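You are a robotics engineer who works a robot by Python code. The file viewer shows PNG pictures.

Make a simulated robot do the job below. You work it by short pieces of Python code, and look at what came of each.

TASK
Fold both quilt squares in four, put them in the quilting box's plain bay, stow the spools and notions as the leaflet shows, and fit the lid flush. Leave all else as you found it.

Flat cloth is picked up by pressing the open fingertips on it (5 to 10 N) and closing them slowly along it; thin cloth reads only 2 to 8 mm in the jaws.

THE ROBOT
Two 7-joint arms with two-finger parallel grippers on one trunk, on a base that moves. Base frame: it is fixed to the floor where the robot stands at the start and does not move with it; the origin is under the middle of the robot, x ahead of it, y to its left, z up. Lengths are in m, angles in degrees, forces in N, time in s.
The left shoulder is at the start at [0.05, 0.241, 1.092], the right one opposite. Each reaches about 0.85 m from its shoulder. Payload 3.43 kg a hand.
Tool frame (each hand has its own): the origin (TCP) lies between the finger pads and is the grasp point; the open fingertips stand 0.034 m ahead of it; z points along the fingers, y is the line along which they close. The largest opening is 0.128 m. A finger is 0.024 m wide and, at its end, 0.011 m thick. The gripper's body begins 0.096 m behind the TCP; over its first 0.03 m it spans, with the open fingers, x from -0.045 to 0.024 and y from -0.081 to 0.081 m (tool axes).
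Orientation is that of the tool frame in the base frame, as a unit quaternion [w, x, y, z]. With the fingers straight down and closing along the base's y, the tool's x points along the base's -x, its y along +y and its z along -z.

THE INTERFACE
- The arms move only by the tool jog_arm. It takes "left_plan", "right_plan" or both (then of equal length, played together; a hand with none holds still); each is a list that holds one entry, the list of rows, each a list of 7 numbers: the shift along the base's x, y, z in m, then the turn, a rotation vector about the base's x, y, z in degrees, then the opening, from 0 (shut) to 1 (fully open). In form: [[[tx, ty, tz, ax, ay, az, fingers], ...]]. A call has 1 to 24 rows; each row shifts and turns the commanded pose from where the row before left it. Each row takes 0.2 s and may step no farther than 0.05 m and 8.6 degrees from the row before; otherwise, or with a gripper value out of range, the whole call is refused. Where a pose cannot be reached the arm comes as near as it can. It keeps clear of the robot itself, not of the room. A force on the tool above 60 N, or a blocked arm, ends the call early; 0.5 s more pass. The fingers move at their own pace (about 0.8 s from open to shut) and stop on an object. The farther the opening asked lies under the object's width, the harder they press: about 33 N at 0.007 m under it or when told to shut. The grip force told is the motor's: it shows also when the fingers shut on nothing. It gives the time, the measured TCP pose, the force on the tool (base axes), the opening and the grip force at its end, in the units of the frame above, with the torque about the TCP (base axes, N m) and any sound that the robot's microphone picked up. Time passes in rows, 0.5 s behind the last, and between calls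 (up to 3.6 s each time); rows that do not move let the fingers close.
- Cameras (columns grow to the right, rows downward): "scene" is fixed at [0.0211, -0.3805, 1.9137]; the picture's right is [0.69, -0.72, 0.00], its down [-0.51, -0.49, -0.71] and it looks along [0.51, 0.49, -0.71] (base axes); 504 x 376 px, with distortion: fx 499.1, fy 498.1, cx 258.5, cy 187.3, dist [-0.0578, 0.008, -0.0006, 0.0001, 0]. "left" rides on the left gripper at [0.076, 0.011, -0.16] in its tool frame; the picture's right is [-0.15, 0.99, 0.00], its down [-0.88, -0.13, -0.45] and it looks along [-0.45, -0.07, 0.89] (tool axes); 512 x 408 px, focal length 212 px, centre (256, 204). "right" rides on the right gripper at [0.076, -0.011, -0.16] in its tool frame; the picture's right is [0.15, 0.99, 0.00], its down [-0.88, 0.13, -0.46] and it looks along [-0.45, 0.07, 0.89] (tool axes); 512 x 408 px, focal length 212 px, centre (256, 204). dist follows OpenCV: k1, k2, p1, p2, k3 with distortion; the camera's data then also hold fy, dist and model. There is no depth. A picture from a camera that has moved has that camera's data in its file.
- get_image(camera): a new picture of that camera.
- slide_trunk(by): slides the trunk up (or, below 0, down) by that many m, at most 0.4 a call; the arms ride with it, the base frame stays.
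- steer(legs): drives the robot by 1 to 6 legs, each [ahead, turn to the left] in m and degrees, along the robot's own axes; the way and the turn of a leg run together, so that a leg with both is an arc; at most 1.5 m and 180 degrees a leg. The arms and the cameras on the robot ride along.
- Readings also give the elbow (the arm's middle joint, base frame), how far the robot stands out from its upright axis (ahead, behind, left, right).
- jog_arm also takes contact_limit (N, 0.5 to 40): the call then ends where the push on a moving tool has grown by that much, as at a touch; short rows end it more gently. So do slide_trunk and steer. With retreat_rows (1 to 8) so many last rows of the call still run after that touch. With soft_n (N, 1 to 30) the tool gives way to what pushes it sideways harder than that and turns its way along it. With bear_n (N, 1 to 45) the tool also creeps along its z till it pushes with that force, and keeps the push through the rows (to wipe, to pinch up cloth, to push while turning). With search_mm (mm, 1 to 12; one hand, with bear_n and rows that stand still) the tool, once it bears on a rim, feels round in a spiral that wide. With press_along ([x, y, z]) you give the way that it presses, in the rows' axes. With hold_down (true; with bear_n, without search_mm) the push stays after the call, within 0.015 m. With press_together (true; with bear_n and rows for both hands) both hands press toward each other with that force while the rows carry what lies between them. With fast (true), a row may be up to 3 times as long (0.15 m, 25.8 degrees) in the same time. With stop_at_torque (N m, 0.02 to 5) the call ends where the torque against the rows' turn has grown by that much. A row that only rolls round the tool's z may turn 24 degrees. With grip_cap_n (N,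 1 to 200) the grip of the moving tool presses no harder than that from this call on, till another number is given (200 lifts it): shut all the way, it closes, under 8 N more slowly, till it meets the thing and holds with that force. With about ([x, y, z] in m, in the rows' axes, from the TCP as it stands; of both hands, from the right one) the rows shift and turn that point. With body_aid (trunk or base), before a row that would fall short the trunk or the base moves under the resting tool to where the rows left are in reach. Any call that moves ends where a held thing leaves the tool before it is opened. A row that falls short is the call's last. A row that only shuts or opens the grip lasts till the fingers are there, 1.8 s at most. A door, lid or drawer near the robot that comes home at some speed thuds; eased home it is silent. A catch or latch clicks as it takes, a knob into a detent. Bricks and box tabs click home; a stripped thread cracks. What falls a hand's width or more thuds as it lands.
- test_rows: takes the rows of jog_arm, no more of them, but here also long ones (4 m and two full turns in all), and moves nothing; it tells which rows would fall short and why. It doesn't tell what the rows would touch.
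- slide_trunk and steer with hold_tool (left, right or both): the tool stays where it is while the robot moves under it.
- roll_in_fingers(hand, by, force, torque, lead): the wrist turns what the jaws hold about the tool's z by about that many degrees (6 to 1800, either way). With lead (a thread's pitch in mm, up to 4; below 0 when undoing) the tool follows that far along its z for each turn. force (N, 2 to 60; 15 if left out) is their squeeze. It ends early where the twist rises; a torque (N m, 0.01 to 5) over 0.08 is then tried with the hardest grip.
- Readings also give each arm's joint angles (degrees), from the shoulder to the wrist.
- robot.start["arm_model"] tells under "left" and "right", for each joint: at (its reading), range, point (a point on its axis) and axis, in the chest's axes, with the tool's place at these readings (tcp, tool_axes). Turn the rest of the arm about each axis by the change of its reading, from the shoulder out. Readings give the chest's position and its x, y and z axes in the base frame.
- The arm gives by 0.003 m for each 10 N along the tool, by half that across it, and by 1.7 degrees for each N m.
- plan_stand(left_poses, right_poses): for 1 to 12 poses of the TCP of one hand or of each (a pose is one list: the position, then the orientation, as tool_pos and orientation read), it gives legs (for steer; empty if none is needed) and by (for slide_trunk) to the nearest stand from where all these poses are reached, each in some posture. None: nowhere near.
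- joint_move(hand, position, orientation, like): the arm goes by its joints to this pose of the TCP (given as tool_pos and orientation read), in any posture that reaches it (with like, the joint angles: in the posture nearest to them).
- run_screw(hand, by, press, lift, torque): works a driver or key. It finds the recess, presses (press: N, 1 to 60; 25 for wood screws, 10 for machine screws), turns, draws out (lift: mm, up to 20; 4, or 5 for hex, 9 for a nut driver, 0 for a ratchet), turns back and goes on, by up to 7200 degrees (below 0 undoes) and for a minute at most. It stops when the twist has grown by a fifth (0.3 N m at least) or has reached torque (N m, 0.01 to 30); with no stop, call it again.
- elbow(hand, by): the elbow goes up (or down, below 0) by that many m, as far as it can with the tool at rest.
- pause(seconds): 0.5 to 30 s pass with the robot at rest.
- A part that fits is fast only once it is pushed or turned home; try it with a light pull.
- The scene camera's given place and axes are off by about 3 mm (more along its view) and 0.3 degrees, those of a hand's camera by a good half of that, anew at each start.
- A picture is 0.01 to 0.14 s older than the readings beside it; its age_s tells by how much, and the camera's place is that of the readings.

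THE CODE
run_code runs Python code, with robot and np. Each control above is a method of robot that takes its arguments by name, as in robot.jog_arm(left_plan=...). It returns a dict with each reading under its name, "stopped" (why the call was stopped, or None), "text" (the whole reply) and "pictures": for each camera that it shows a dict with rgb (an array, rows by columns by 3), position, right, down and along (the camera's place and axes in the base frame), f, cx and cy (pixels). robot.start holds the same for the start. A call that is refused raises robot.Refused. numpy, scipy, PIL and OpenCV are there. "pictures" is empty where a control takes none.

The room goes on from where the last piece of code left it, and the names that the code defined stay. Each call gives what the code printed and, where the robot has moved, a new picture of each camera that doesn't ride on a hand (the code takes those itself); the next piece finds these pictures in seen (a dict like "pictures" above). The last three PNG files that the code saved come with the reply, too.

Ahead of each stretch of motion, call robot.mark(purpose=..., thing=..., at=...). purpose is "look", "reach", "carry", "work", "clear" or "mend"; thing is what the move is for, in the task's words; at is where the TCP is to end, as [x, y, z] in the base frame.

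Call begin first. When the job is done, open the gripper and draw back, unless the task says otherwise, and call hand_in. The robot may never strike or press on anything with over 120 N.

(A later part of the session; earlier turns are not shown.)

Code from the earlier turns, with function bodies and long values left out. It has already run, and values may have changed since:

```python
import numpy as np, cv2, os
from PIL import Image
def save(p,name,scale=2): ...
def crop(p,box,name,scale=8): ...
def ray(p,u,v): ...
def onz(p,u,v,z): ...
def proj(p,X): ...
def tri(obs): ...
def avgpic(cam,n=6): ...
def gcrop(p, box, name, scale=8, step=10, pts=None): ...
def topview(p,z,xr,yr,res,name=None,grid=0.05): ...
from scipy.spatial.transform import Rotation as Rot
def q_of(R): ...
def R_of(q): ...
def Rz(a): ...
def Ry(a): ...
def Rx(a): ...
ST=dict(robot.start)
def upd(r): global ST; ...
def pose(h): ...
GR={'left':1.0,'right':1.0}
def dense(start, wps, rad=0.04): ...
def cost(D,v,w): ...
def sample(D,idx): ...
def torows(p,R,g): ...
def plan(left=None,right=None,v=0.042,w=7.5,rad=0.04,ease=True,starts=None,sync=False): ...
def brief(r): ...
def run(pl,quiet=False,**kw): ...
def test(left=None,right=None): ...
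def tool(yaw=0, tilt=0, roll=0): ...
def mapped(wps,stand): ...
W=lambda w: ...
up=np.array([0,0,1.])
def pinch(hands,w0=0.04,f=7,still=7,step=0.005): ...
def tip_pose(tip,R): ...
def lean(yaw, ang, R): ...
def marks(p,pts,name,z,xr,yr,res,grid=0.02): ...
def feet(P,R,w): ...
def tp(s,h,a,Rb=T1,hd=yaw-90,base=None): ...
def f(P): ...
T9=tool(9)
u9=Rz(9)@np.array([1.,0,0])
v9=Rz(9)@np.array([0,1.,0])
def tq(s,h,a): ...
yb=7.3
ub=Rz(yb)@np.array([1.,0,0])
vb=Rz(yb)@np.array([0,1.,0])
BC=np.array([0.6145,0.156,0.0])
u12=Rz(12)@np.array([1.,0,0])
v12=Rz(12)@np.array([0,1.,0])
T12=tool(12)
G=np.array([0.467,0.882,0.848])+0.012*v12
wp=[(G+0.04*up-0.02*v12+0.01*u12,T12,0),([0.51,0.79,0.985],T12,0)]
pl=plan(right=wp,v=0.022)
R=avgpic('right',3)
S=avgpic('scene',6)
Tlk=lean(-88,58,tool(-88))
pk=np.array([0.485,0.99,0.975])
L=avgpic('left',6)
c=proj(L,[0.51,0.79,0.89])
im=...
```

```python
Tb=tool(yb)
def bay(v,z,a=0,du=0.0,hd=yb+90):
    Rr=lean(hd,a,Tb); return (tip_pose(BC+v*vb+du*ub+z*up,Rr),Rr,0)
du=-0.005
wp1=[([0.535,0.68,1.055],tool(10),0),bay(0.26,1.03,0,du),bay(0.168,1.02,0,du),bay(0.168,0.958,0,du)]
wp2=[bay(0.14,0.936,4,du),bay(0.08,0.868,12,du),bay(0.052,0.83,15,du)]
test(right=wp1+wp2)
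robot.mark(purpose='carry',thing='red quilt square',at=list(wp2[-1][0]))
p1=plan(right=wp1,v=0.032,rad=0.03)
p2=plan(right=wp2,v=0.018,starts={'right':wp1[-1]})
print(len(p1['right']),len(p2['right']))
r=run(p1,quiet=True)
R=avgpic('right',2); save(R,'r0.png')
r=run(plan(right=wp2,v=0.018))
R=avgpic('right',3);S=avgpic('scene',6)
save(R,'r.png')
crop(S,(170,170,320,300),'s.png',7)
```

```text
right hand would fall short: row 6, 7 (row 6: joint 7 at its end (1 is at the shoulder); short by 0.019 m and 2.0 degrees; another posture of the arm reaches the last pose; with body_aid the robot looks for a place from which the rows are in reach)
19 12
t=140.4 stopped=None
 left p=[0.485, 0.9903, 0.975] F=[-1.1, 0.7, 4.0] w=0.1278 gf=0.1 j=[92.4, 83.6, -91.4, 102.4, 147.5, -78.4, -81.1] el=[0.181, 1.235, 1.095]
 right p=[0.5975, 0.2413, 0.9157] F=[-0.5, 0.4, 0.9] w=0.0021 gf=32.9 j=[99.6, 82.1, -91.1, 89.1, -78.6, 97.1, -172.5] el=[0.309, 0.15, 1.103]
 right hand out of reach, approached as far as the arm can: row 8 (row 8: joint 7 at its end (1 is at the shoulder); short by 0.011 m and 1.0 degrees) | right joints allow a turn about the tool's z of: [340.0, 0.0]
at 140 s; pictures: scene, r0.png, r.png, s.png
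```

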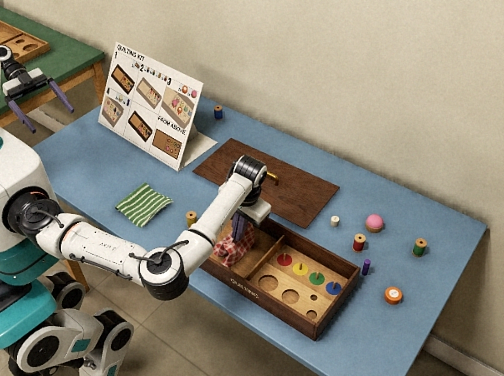

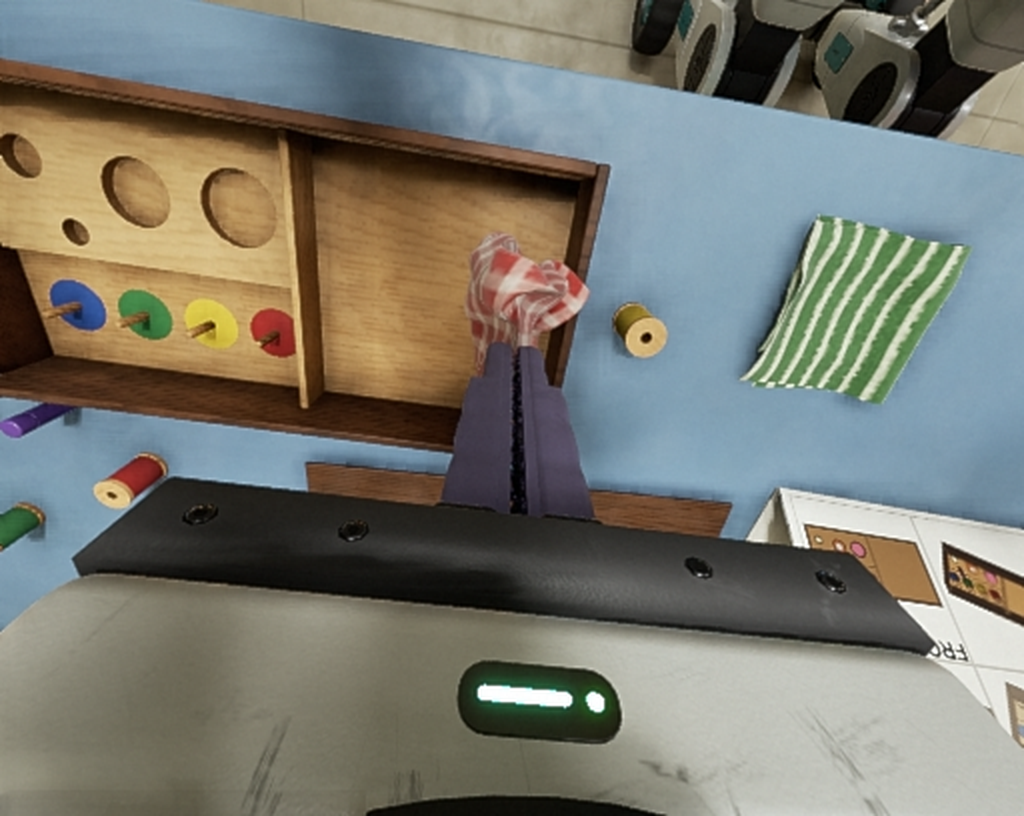

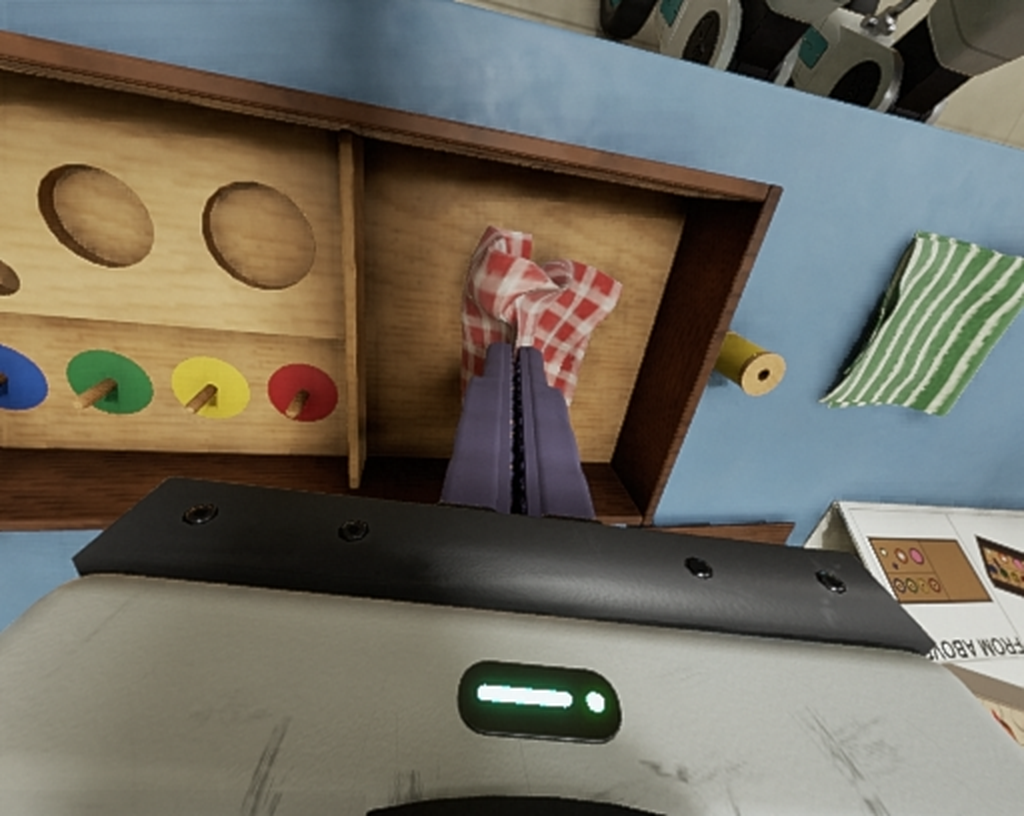

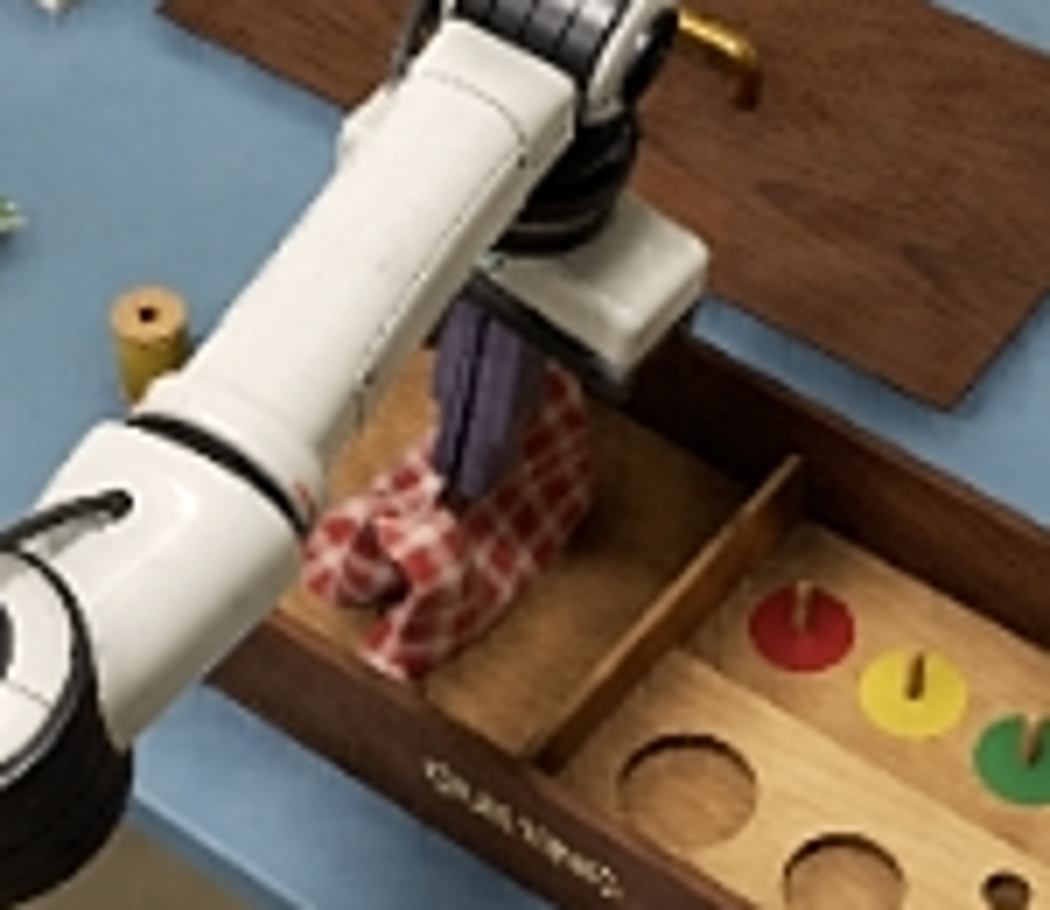

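```python
robot.mark(purpose='mend',thing='red quilt square',at=list(bay(0.172,0.93,0,du)[0]))
r=upd(robot.elbow(hand='right',by=0.12)); brief(r)
wp1=[bay(0.12,0.93,4,du),bay(0.174,0.938,0,du)]
wp2=[bay(0.165,0.912,0,du),bay(0.115,0.884,6,du),bay(0.068,0.845,12,du),bay(0.05,0.829,14,du)]
test(right=wp1+wp2);
```

```text
t=140.9 stopped=None
 left p=[0.4851, 0.9902, 0.9749] F=[-1.1, 0.7, 4.0] w=0.1278 gf=0.0 j=[92.4, 83.6, -91.3, 102.4, 147.5, -78.4, -81.1] el=[0.181, 1.235, 1.095]
 right p=[0.5976, 0.2413, 0.9153] F=[-1.0, 0.5, 0.7] w=0.0021 gf=33.1 j=[99.6, 82.0, -91.1, 89.0, -78.5, 97.1, -172.6] el=[0.309, 0.15, 1.103]
 right hand out of reach, approached as far as the arm can: row 1
right hand would fall short: row 5, 6 (row 5: joint 7 at its end (1 is at the shoulder); short by 0.03 m and 3.0 degrees; another posture of the arm reaches the last pose; with body_aid the robot looks for a place from which the rows are in reach)
at 141 s; pictures: scene
```

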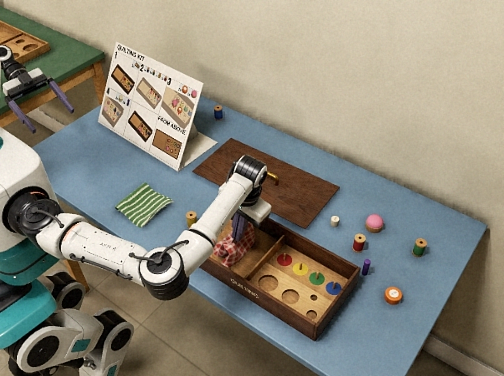

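```python
from scipy.optimize import least_squares
AM=robot.start['arm_model']
def fk(h,q,full=False):
    m=AM[h]; R=np.eye(3); t=np.zeros(3); pts=[]
    for i in range(7):
        a=np.array(m['axis'][i],float); a/=np.linalg.norm(a); p=np.array(m['point'][i])
        pts.append(R@p+t)
        Ri=Rot.from_rotvec(a*np.radians(q[i]-m['at'][i])).as_matrix()
        t=R@(p-Ri@p)+t; R=R@Ri
    P=R@np.array(m['tcp'])+t; Q=R@np.array(m['tool_axes']).T
    return (P,Q,pts) if full else (P,Q)
def chest(stand=None):
    if stand is None:
        return np.array(ST['chest position']),np.array(ST['chest axes']).T
    x,y,hd,z=stand; return np.array([x,y,z]),Rz(hd)
def fkw(h,q,stand=None):
    c,C=chest(stand); P,Q,pts=fk(h,q,True); return C@P+c,C@Q,[C@p+c for p in pts]
P_,Q_,pts=fkw('right',ST['right_joint angles']); print(P_,pose('right')[0],np.degrees(Rot.from_matrix(Q_@pose('right')[1].T).magnitude()),pts[3])
def ik(h,P,R,q0,stand=None,ez=None):
    lo,hi=np.array(AM[h]['range']).T
    lo=lo.copy();hi=hi.copy(); lo[6]-=60; hi[6]+=60
    def res(q):
        p,Q,pts=fkw(h,q,stand)
        e=[*(p-P)*1000,*np.degrees(Rot.from_matrix(Q@R.T).as_rotvec())*3]
        e+= [(pts[3][2]-ez)*100] if ez is not None else list((q-q0)*0.01)
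        return e
    s=least_squares(res,np.clip(q0,lo+1e-3,hi-1e-3),bounds=(lo,hi))
    p,Q,pts=fkw(h,s.x,stand)
    return s.x,np.linalg.norm(p-P),np.degrees(Rot.from_matrix(Q@R.T).magnitude()),pts
np.set_printoptions(precision=3,suppress=True,linewidth=160)
for name,w in (('end14',wp2[-1]),('end0',bay(0.05,0.829,0,du))):
  for ez in (1.0,1.05,1.1,1.15,1.2,1.25):
    q,e,ea,pts=ik('right',w[0],w[1],np.array(ST['right_joint angles']),ez=ez); print(name,ez,q.round(0),round(e,4),pts[3])
```

```text
[0.5976 0.2415 0.9153] [0.5976 0.2413 0.9153] 0.07074632768087258 [0.3092 0.1503 1.1031]
end14 1.0 [  32.   67.   -8.   77. -101.  111. -185.] 0.0 [0.327 0.172 1.   ]
end14 1.05 [  46.   78.  -35.   77.  -87.  100. -184.] 0.0 [0.314 0.155 1.05 ]
end14 1.1 [ 100.   82. -102.   77.  -74.   90. -186.] 0.0 [0.311 0.151 1.1  ]
end14 1.15 [ 135.   77. -147.   77.  -64.   82. -189.] 0.0001 [0.315 0.156 1.139]
end14 1.2 [ 135.   77. -147.   77.  -64.   82. -189.] 0.0005 [0.316 0.156 1.139]
end14 1.25 [ 135.   76. -147.   77.  -64.   82. -189.] 0.0008 [0.318 0.157 1.14 ]
end0 1.0 [  30.   68.  -10.   91. -110.  111. -176.] 0.0 [0.322 0.17  1.   ]
end0 1.05 [  44.   78.  -35.   91.  -99.  100. -174.] 0.0 [0.311 0.154 1.05 ]
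end0 1.1 [ 100.   82. -100.   91.  -89.   90. -173.] 0.0 [0.308 0.15  1.1  ]
end0 1.15 [ 139.   78. -147.   91.  -81.   81. -174.] 0.0001 [0.31  0.154 1.14 ]
end0 1.2 [ 139.   77. -147.   90.  -80.   81. -174.] 0.0005 [0.311 0.155 1.141]
end0 1.25 [ 139.   77. -147.   90.  -80.   81. -174.] 0.0009 [0.312 0.155 1.142]
at 141 s; pictures: none, as the robot has not moved
```

```python
Tc=tool(-2)
def bay2(v,z,du,R=Tc): return (tip_pose(BC+v*vb+du*ub+z*up,R),R,0)
wp1=[bay2(0.115,0.925,-0.003),bay2(0.174,0.938,0.006)]
wp2=[bay2(0.166,0.912,0.005),bay2(0.115,0.884,-0.002),bay2(0.068,0.85,-0.008),bay2(0.046,0.83,-0.011)]
t=test(right=wp1+wp2)
if 'every row' in t['text']:
    r=run(plan(right=wp1,v=0.022),quiet=True)
    R=avgpic('right',2); save(R,'r0.png')
    robot.mark(purpose='carry',thing='red quilt square',at=list(wp2[-1][0]))
    r=run(plan(right=wp2,v=0.018))
    R=avgpic('right',3);S=avgpic('scene',6)
    save(R,'r.png')
    crop(S,(170,170,320,300),'s.png',7)
```

```text
every row is in reach
t=145.4 stopped=None
 left p=[0.4851, 0.9902, 0.9749] F=[-1.3, 0.5, 3.1] w=0.1278 gf=0.0 j=[92.4, 83.6, -91.3, 102.4, 147.5, -78.4, -81.1] el=[0.181, 1.235, 1.095]
 right p=[0.598, 0.1997, 0.8641] F=[0.0, 1.0, 0.9] w=0.0024 gf=32.7 j=[91.5, 83.7, -90.4, 91.0, -89.7, 91.0, -164.3] el=[0.301, 0.148, 1.094]
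 right joints allow a turn about the tool's z of: [330.0, 0.0]
at 145 s; pictures: scene, r0.png, r.png, s.png
```

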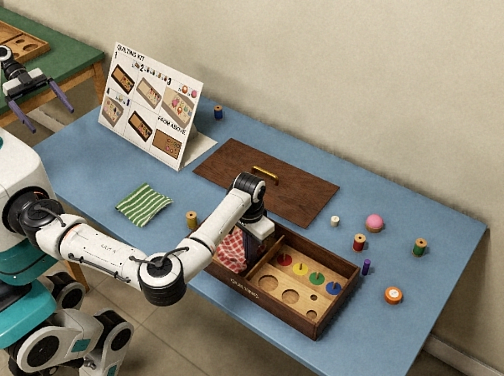

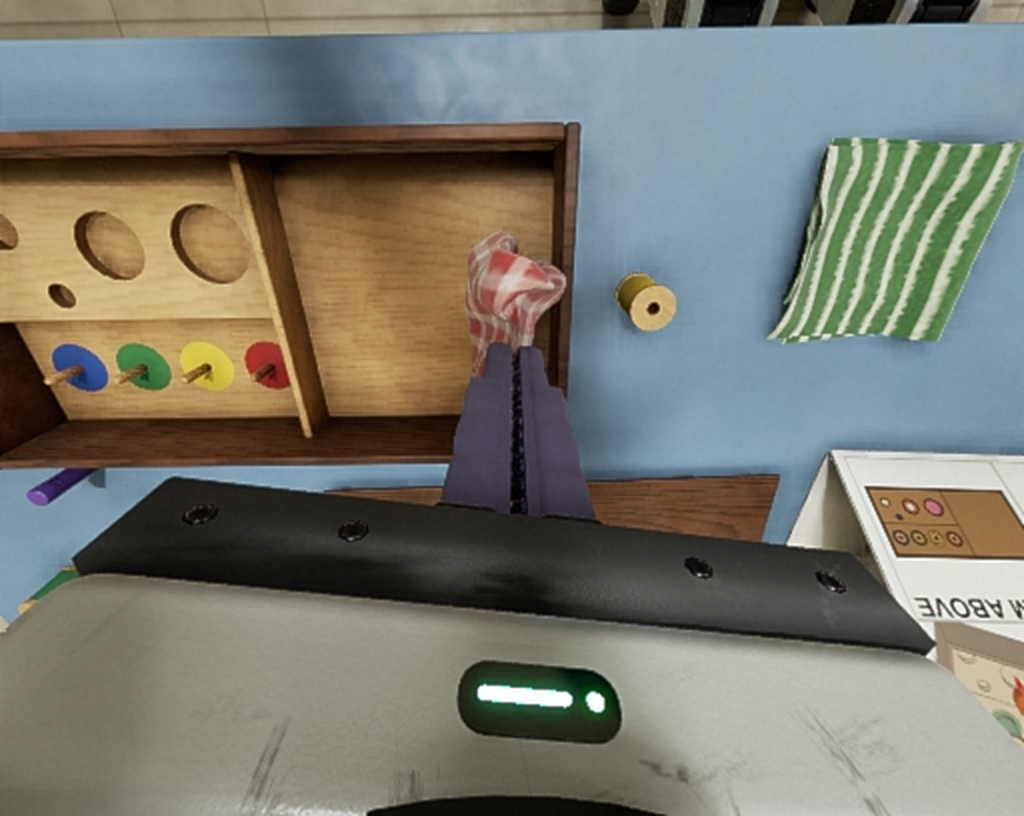

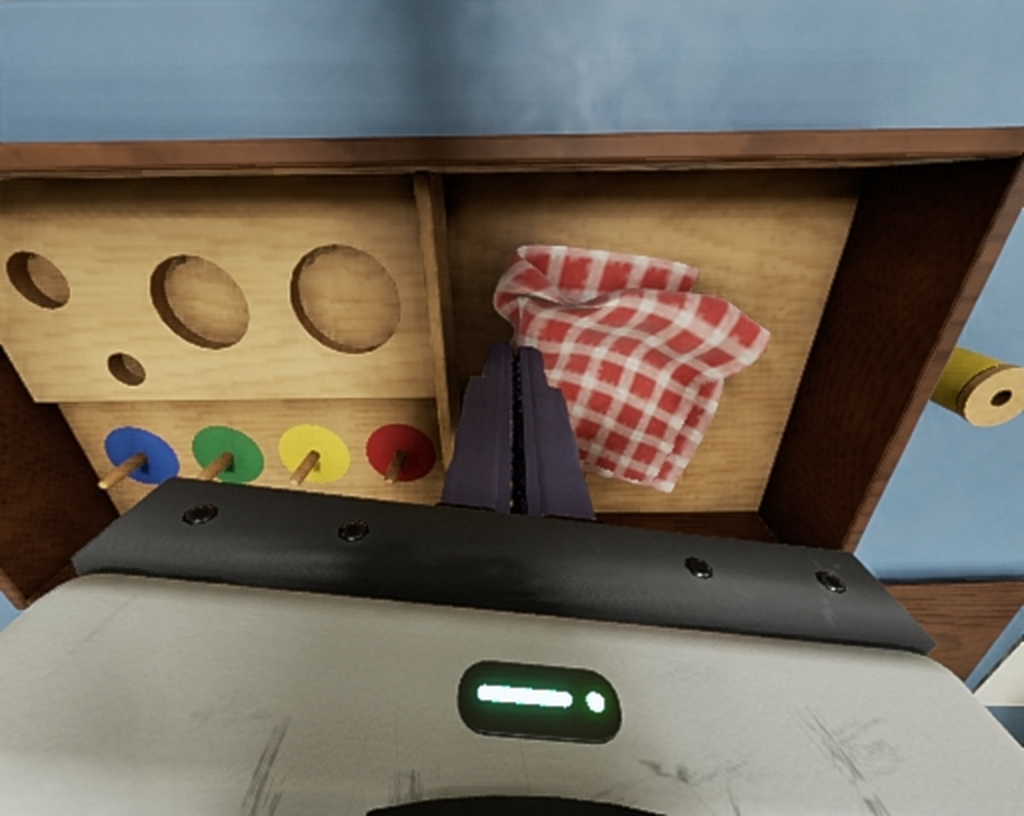

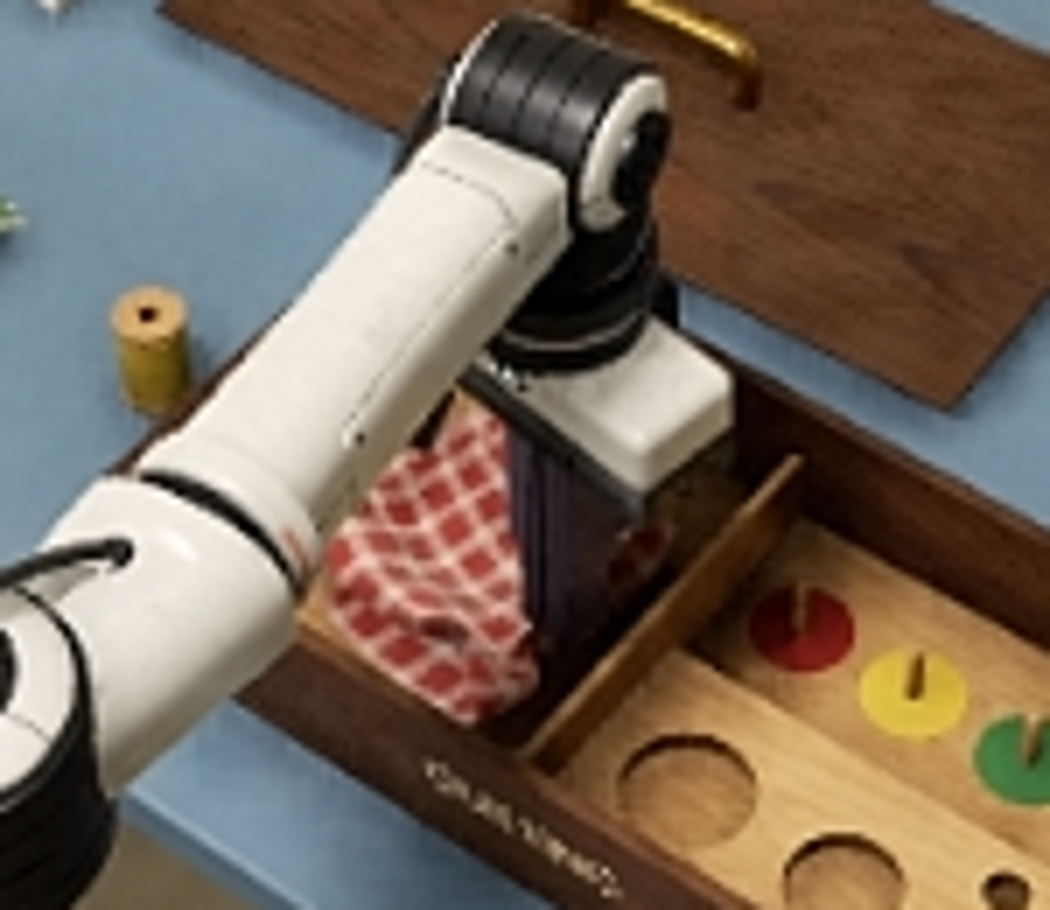

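```python
P1,R1_=pose('right')
robot.mark(purpose='clear',thing='red quilt square',at=[0.59,0.29,0.97])
pl=plan(right=[(P1+0.06*up+0.003*vb,R1_,W(.02)),([0.60,0.29,0.97],tool(2),W(.04))],v=0.035,starts={'right':(P1,R1_,W(.02))})
r=run({'right':[[0,0,0,0,0,0,W(.02)]]+pl['right']})
R=avgpic('right',3);S=avgpic('scene',6)
save(R,'r.png')
topview(R,0.817,(0.48,0.72),(0.14,0.40),0.0003,'t.png',0.02);
```

```text
t=147.8 stopped=None
 left p=[0.4851, 0.9901, 0.9749] F=[-1.2, 0.6, 3.5] w=0.1278 gf=0.0 j=[92.3, 83.6, -91.4, 102.4, 147.4, -78.3, -81.2] el=[0.181, 1.235, 1.096]
 right p=[0.6004, 0.2907, 0.9704] F=[-0.1, -0.5, -0.1] w=0.0402 gf=0.1 j=[102.7, 75.0, -84.9, 97.8, -84.2, 106.8, -151.6] el=[0.343, 0.164, 1.118]
 right joints allow a turn about the tool's z of: [320.0, -20.0]
at 148 s; pictures: scene, r.png, t.png
```

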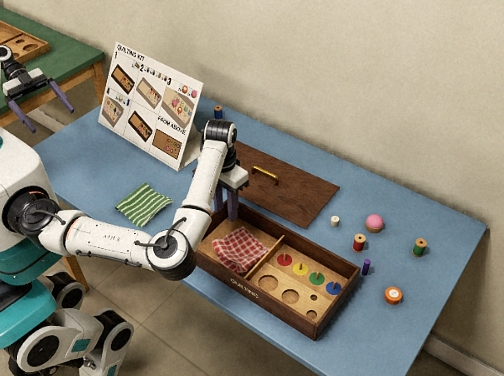

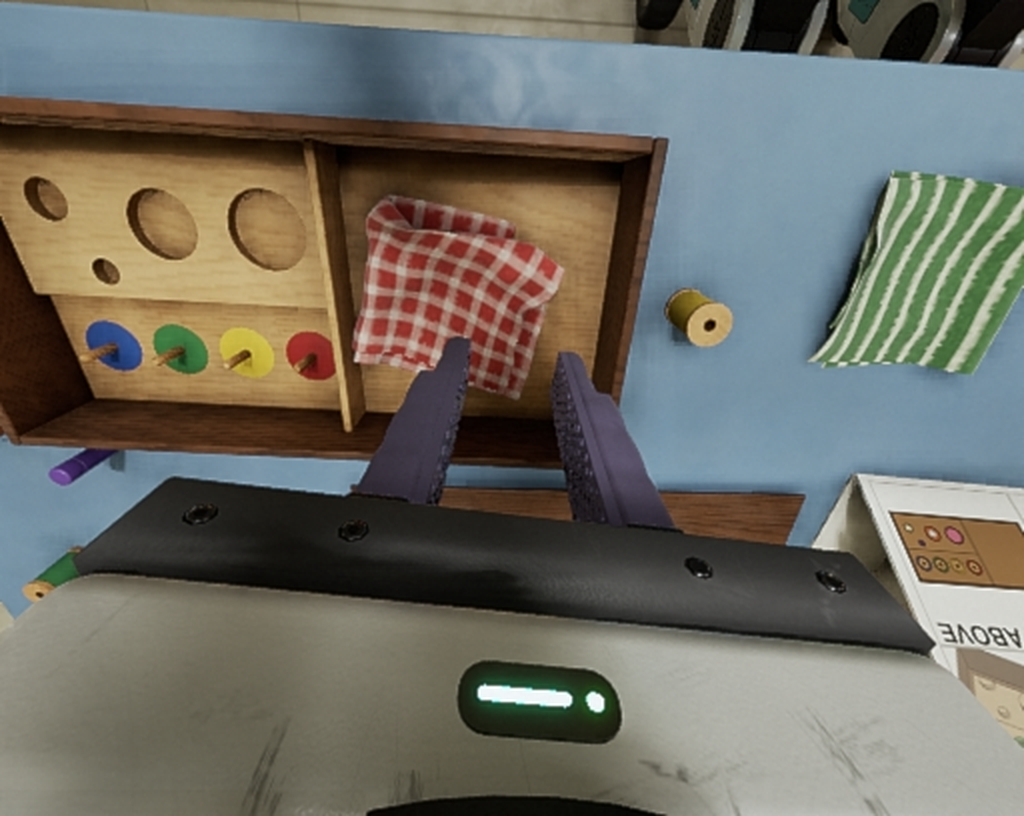

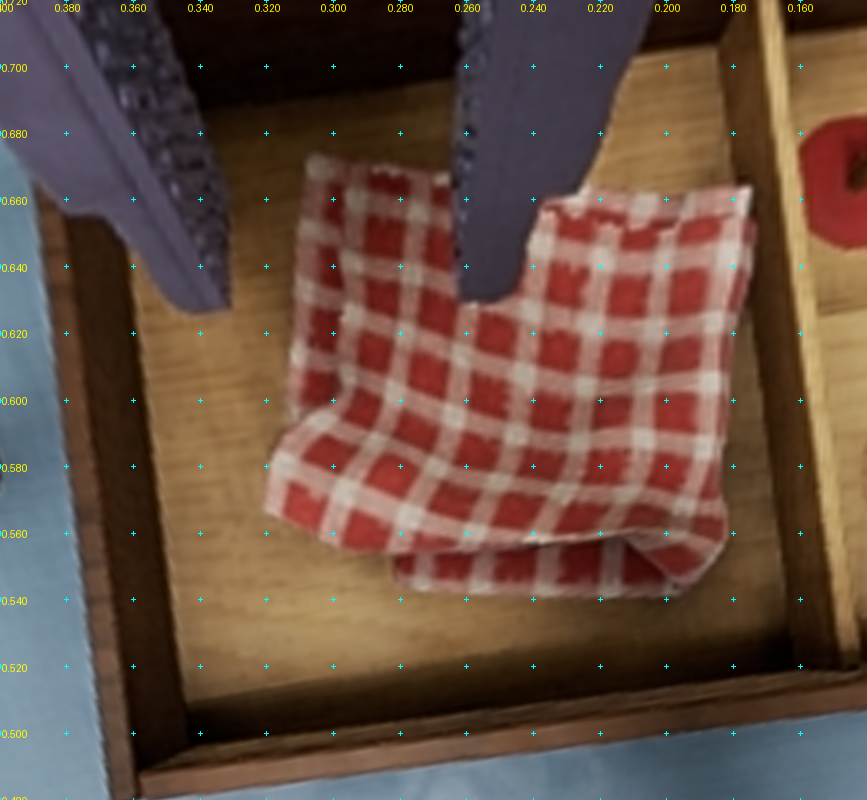

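```python
def pinch(hands,w0=0.04,f=7,still=7,step=0.005):
    ws=list(np.arange(w0-step,0.0125,-step))+[0,0]
    rows=[[0,0,0,0,0,0,W(w0)]]*still+[[0,0,0,0,0,0,float(W(w))] for w in ws]
    return run({h:rows for h in hands},bear_n=f)
def go(left=None,right=None,v=0.042,w=7.5,rad=0.04,sync=False,quiet=False,pre=None,**kw):
    a={}
    t=robot.test_rows(**{h+'_plan':[trow(h,wps)] for h,wps in (('left',left),('right',right)) if wps is not None})
    if 'every row' not in t['text']:
        print('NOT MOVED:',t['text']); raise RuntimeError('reach')
    st=None
    if pre is not None:
        st={h:(*pose(h),pre[-1]) for h in ('left','right') if (left if h=='left' else right) is not None}
    pl=plan(left=left,right=right,v=v,w=w,rad=rad,sync=sync,starts=st)
    if pre is not None:
        pl={h:[[0,0,0,0,0,0,g] for g in pre]+rows for h,rows in pl.items()}
    return run(pl,quiet=quiet,**kw)
def trow(h,wps):
    p,R=pose(h); rows=[]; g=GR[h]
    for q,Q,gg in wps:
        q=p if q is None else np.array(q,float); Q=R if Q is None else Q; g=g if gg is None else gg
        rows.append([*map(float,q-p),*map(float,np.degrees(Rot.from_matrix(Q@R.T).as_rotvec())),float(g)]); p,R=q,Q
    return rows
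T9c=Rot.from_rotvec(np.radians(-1.5)*u9).as_matrix()@T9
G=np.array([0.526,0.651,0.848])-0.010*v9
robot.mark(purpose='reach',thing='green quilt square',at=list(G))
r=go(right=[([0.56,0.48,0.95],tool(7),W(.038)),(G+0.045*up,T9c,W(.038)),(G,T9c,W(.038))])
R=avgpic('right',3)
marks(R,feet(*pose('right'),0.038),'t.png',0.807,(0.42,0.66),(0.50,0.74),0.0003)
```

```text
t=150.3 stopped=None
 left p=[0.4852, 0.9901, 0.975] F=[-0.6, 0.1, 3.0] w=0.1278 gf=0.1 j=[92.3, 83.6, -91.4, 102.4, 147.4, -78.3, -81.2] el=[0.181, 1.235, 1.096]
 right p=[0.5272, 0.6413, 0.847] F=[-0.1, -0.4, 0.7] w=0.0372 gf=0.1 j=[91.5, 28.4, -93.7, 112.5, -90.1, 88.3, -98.6] el=[0.509, 0.348, 1.1]
 right joints allow a turn about the tool's z of: [270.0, -70.0]
at 150 s; pictures: scene, t.png
```

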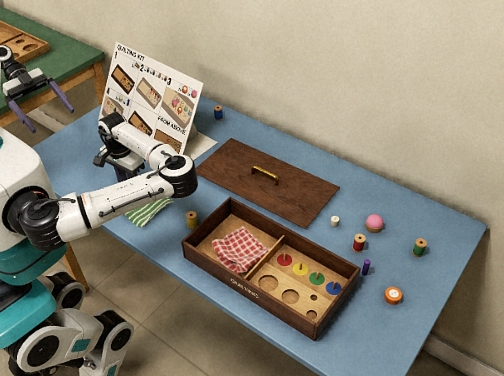

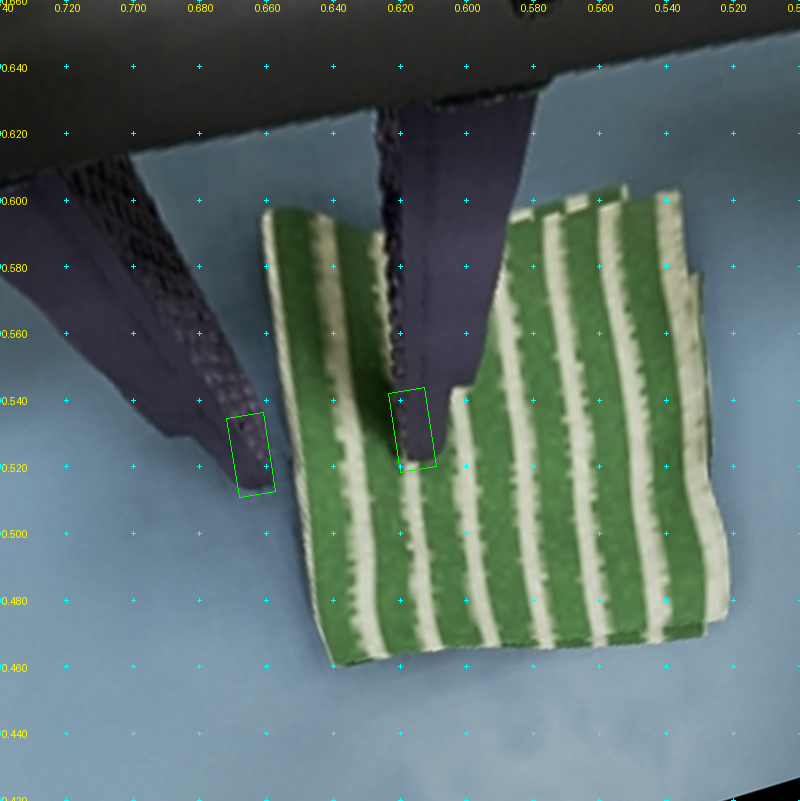

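```python
r=pinch(['right'],w0=0.038,f=11,still=10)
R=avgpic('right',3); crop(R,(150,100,330,250),'r2.png',6)
if r['right_gripper_width']>0.0015:
    P0=pose('right')[0]
    robot.mark(purpose='carry',thing='green quilt square',at=list(bay2(0.17,0.845,0)[0]))
    r=go(right=[(P0+0.05*up-0.005*v9,T9,0),(P0+0.17*up-0.075*v9+0.01*u9,tool(7),0)],v=0.025)
    R=avgpic('right',3);L=avgpic('left',6);S=avgpic('scene',4)
    save(R,'r.png')
    c=proj(L,pose('right')[0]-0.09*up)
    Image.fromarray(L['rgb'].astype(np.uint8)).crop((int(c[0]-45),int(c[1]-45),int(c[0]+45),int(c[1]+45))).rotate(180).resize((900,900),Image.BICUBIC).save('l2.png')
```

```text
t=154.8 stopped=None
 left p=[0.4848, 0.9903, 0.9751] F=[-0.7, -0.1, 3.2] w=0.1278 gf=0.1 j=[92.3, 83.6, -91.4, 102.4, 147.4, -78.3, -81.2] el=[0.181, 1.235, 1.096]
 right p=[0.529, 0.6412, 0.8363] F=[2.5, 0.9, 8.2] w=0.0033 gf=33.0 j=[90.3, 28.5, -94.5, 112.4, -91.9, 87.3, -98.7] el=[0.5089, 0.347, 1.094]
 right joints allow a turn about the tool's z of: [270.0, -70.0]
t=157.1 stopped=None
 left p=[0.4851, 0.9903, 0.975] F=[0.4, 0.8, 3.0] w=0.1278 gf=0.1 j=[92.4, 83.6, -91.4, 102.4, 147.5, -78.4, -81.1] el=[0.181, 1.235, 1.095]
 right p=[0.5497, 0.5675, 1.0025] F=[-0.6, -0.1, -0.2] w=0.0027 gf=32.8 j=[105.8, 40.2, -81.7, 108.6, -71.6, 103.7, -109.3] el=[0.472, 0.289, 1.164]
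 right joints allow a turn about the tool's z of: [310.0, -60.0]
at 158 s; pictures: scene, r2.png, r.png, l2.png
```

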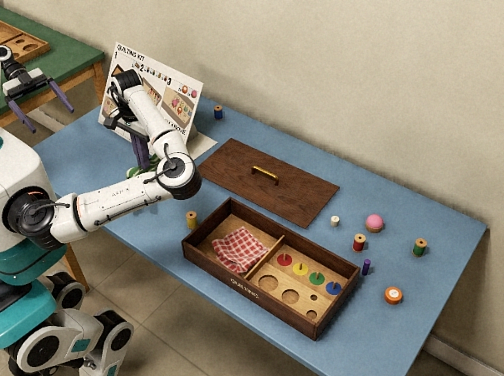

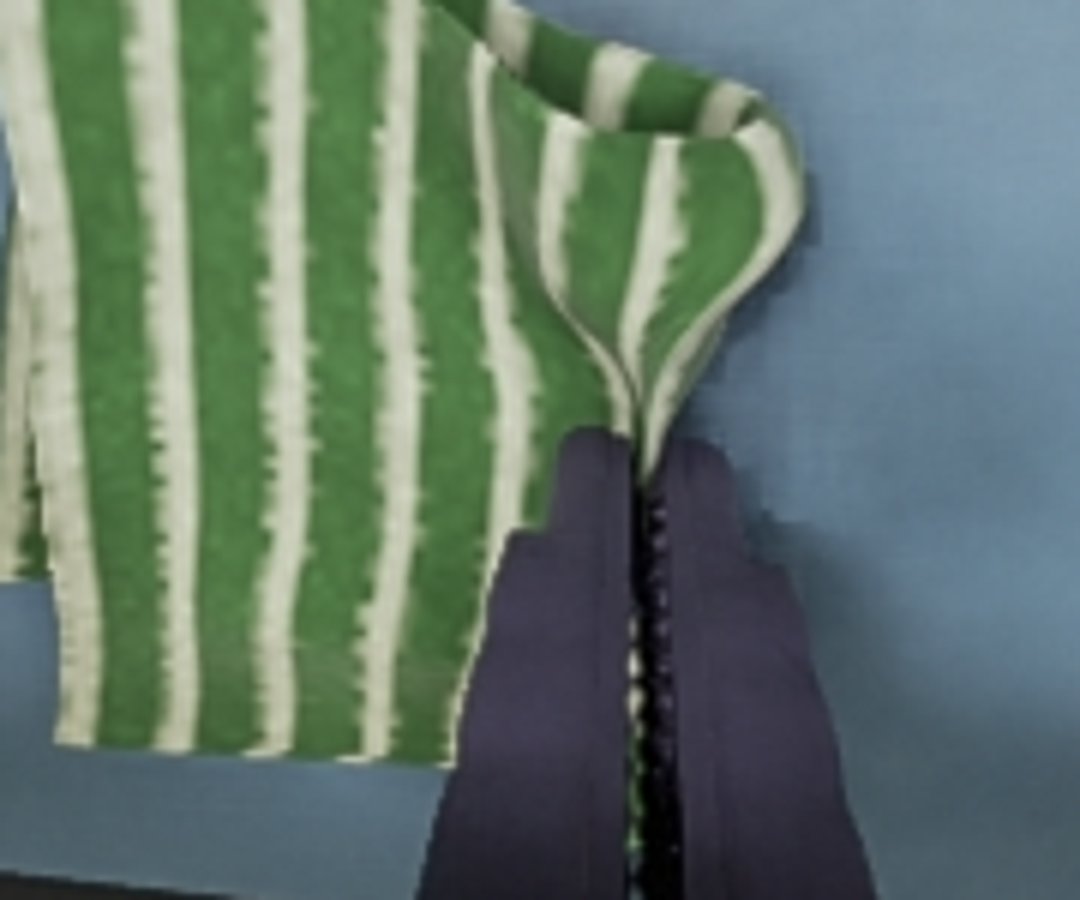

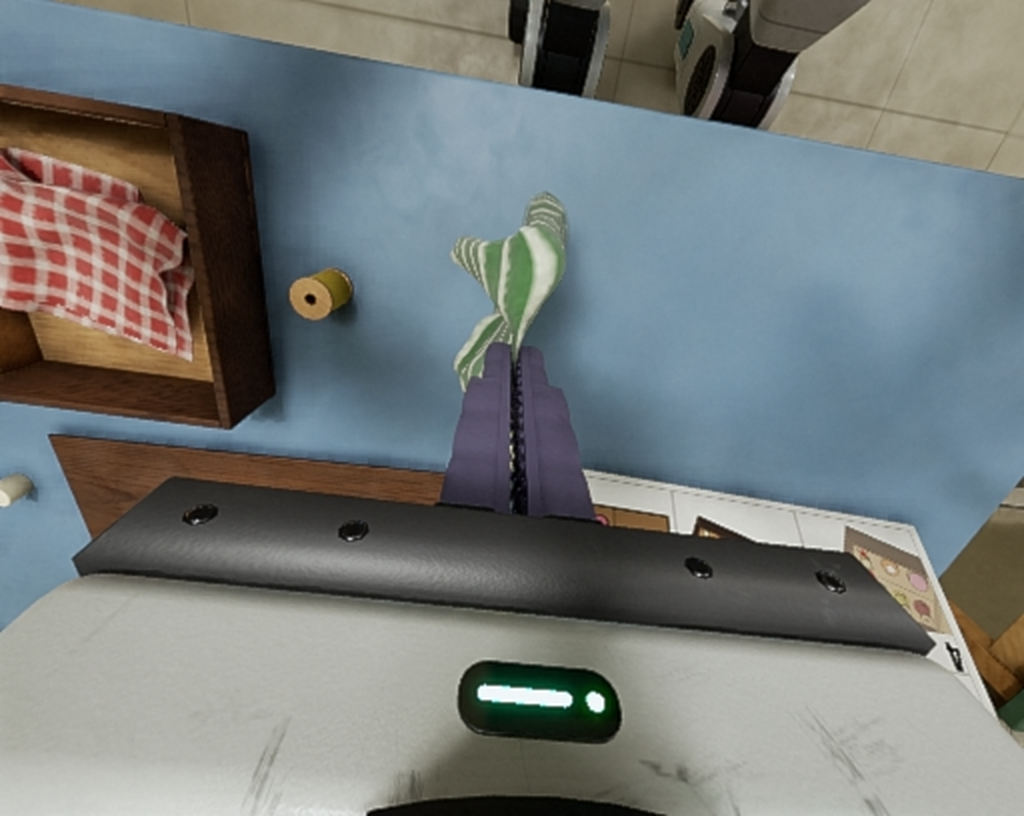

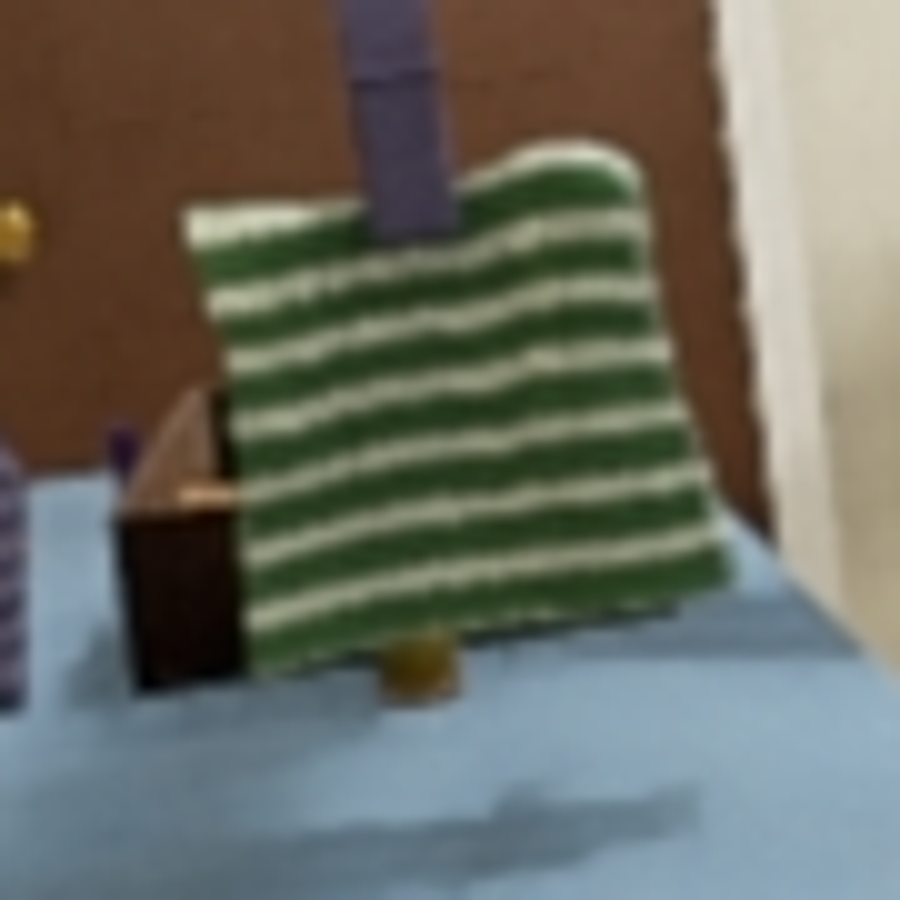

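```python
wp1=[([0.575,0.47,1.045],tool(4),0),bay2(0.17,1.012,0.003,tool(0)),bay2(0.04,0.975,0.003,tool(-2))]
wp2=[bay2(0.048,0.945,0.003,tool(-2)),bay2(0.112,0.906,0.003,tool(2)),bay2(0.153,0.868,0.003,tool(5)),bay2(0.169,0.843,0.003,tool(6))]
test(right=wp1+wp2)
r=go(right=wp1,v=0.034,quiet=True)
r=go(right=wp2,v=0.018)
R=avgpic('right',3);S=avgpic('scene',6)
save(R,'r.png')
crop(S,(170,170,320,300),'s.png',7)
```

```text
every row is in reach
t=164.2 stopped=None
 left p=[0.4851, 0.9902, 0.9749] F=[0.0, 0.2, 1.2] w=0.1278 gf=0.0 j=[92.4, 83.6, -91.4, 102.4, 147.5, -78.3, -81.1] el=[0.181, 1.235, 1.095]
 right p=[0.5965, 0.3247, 0.8773] F=[-0.1, -0.9, 0.9] w=0.0027 gf=33.0 j=[101.2, 74.9, -99.6, 105.2, -87.0, 90.9, -149.6] el=[0.344, 0.164, 1.11]
 right joints allow a turn about the tool's z of: [320.0, -20.0]
at 164 s; pictures: scene, r.png, s.png
```

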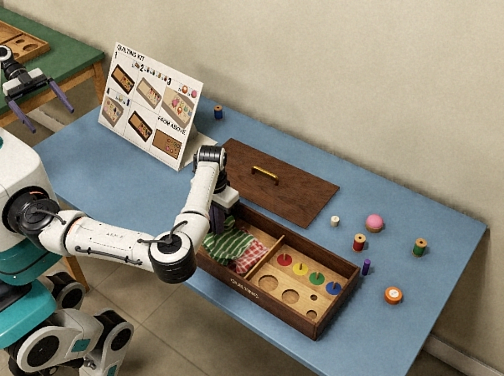

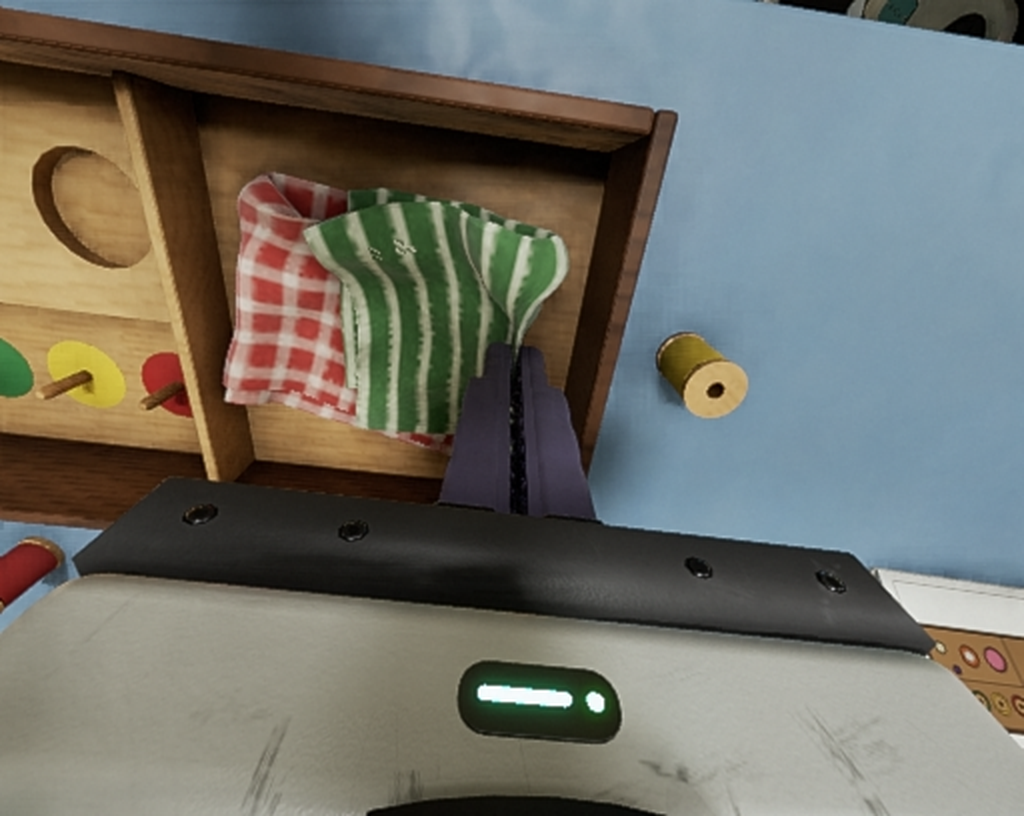

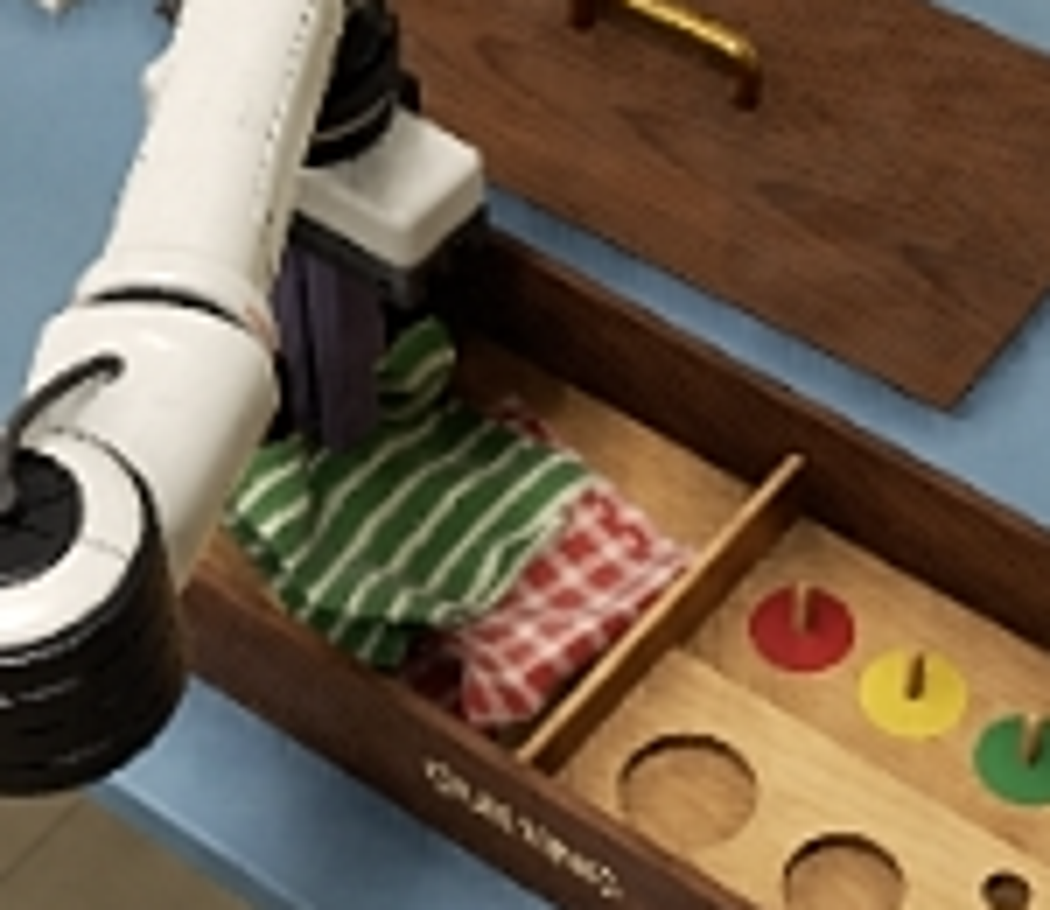

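```python
P1,R1_=pose('right')
robot.mark(purpose='clear',thing='green quilt square',at=[0.60,0.36,0.975])
r=go(right=[(P1+0.06*up-0.002*vb,R1_,W(.018)),([0.605,0.36,0.975],tool(-10),W(.06))],v=0.035,pre=[W(.018)])
R3=avgpic('right',8);S3=avgpic('scene',8)
save(R3,'r.png')
topview(R3,0.825,(0.48,0.72),(0.14,0.40),0.0003,'t.png',0.02);
crop(S3,(170,170,320,300),'s.png',7)
```

```text
t=166.3 stopped=None
 left p=[0.4851, 0.9901, 0.9749] F=[-0.2, -0.1, 0.7] w=0.1278 gf=0.1 j=[92.4, 83.6, -91.4, 102.4, 147.5, -78.3, -81.1] el=[0.181, 1.235, 1.095]
 right p=[0.6045, 0.3598, 0.9748] F=[-0.7, -1.4, -0.6] w=0.0600 gf=0.0 j=[108.8, 67.8, -91.9, 101.9, -80.0, 103.5, -128.8] el=[0.373, 0.182, 1.137]
 right joints allow a turn about the tool's z of: [300.0, -40.0]
at 166 s; pictures: scene, r.png, t.png, s.png
```

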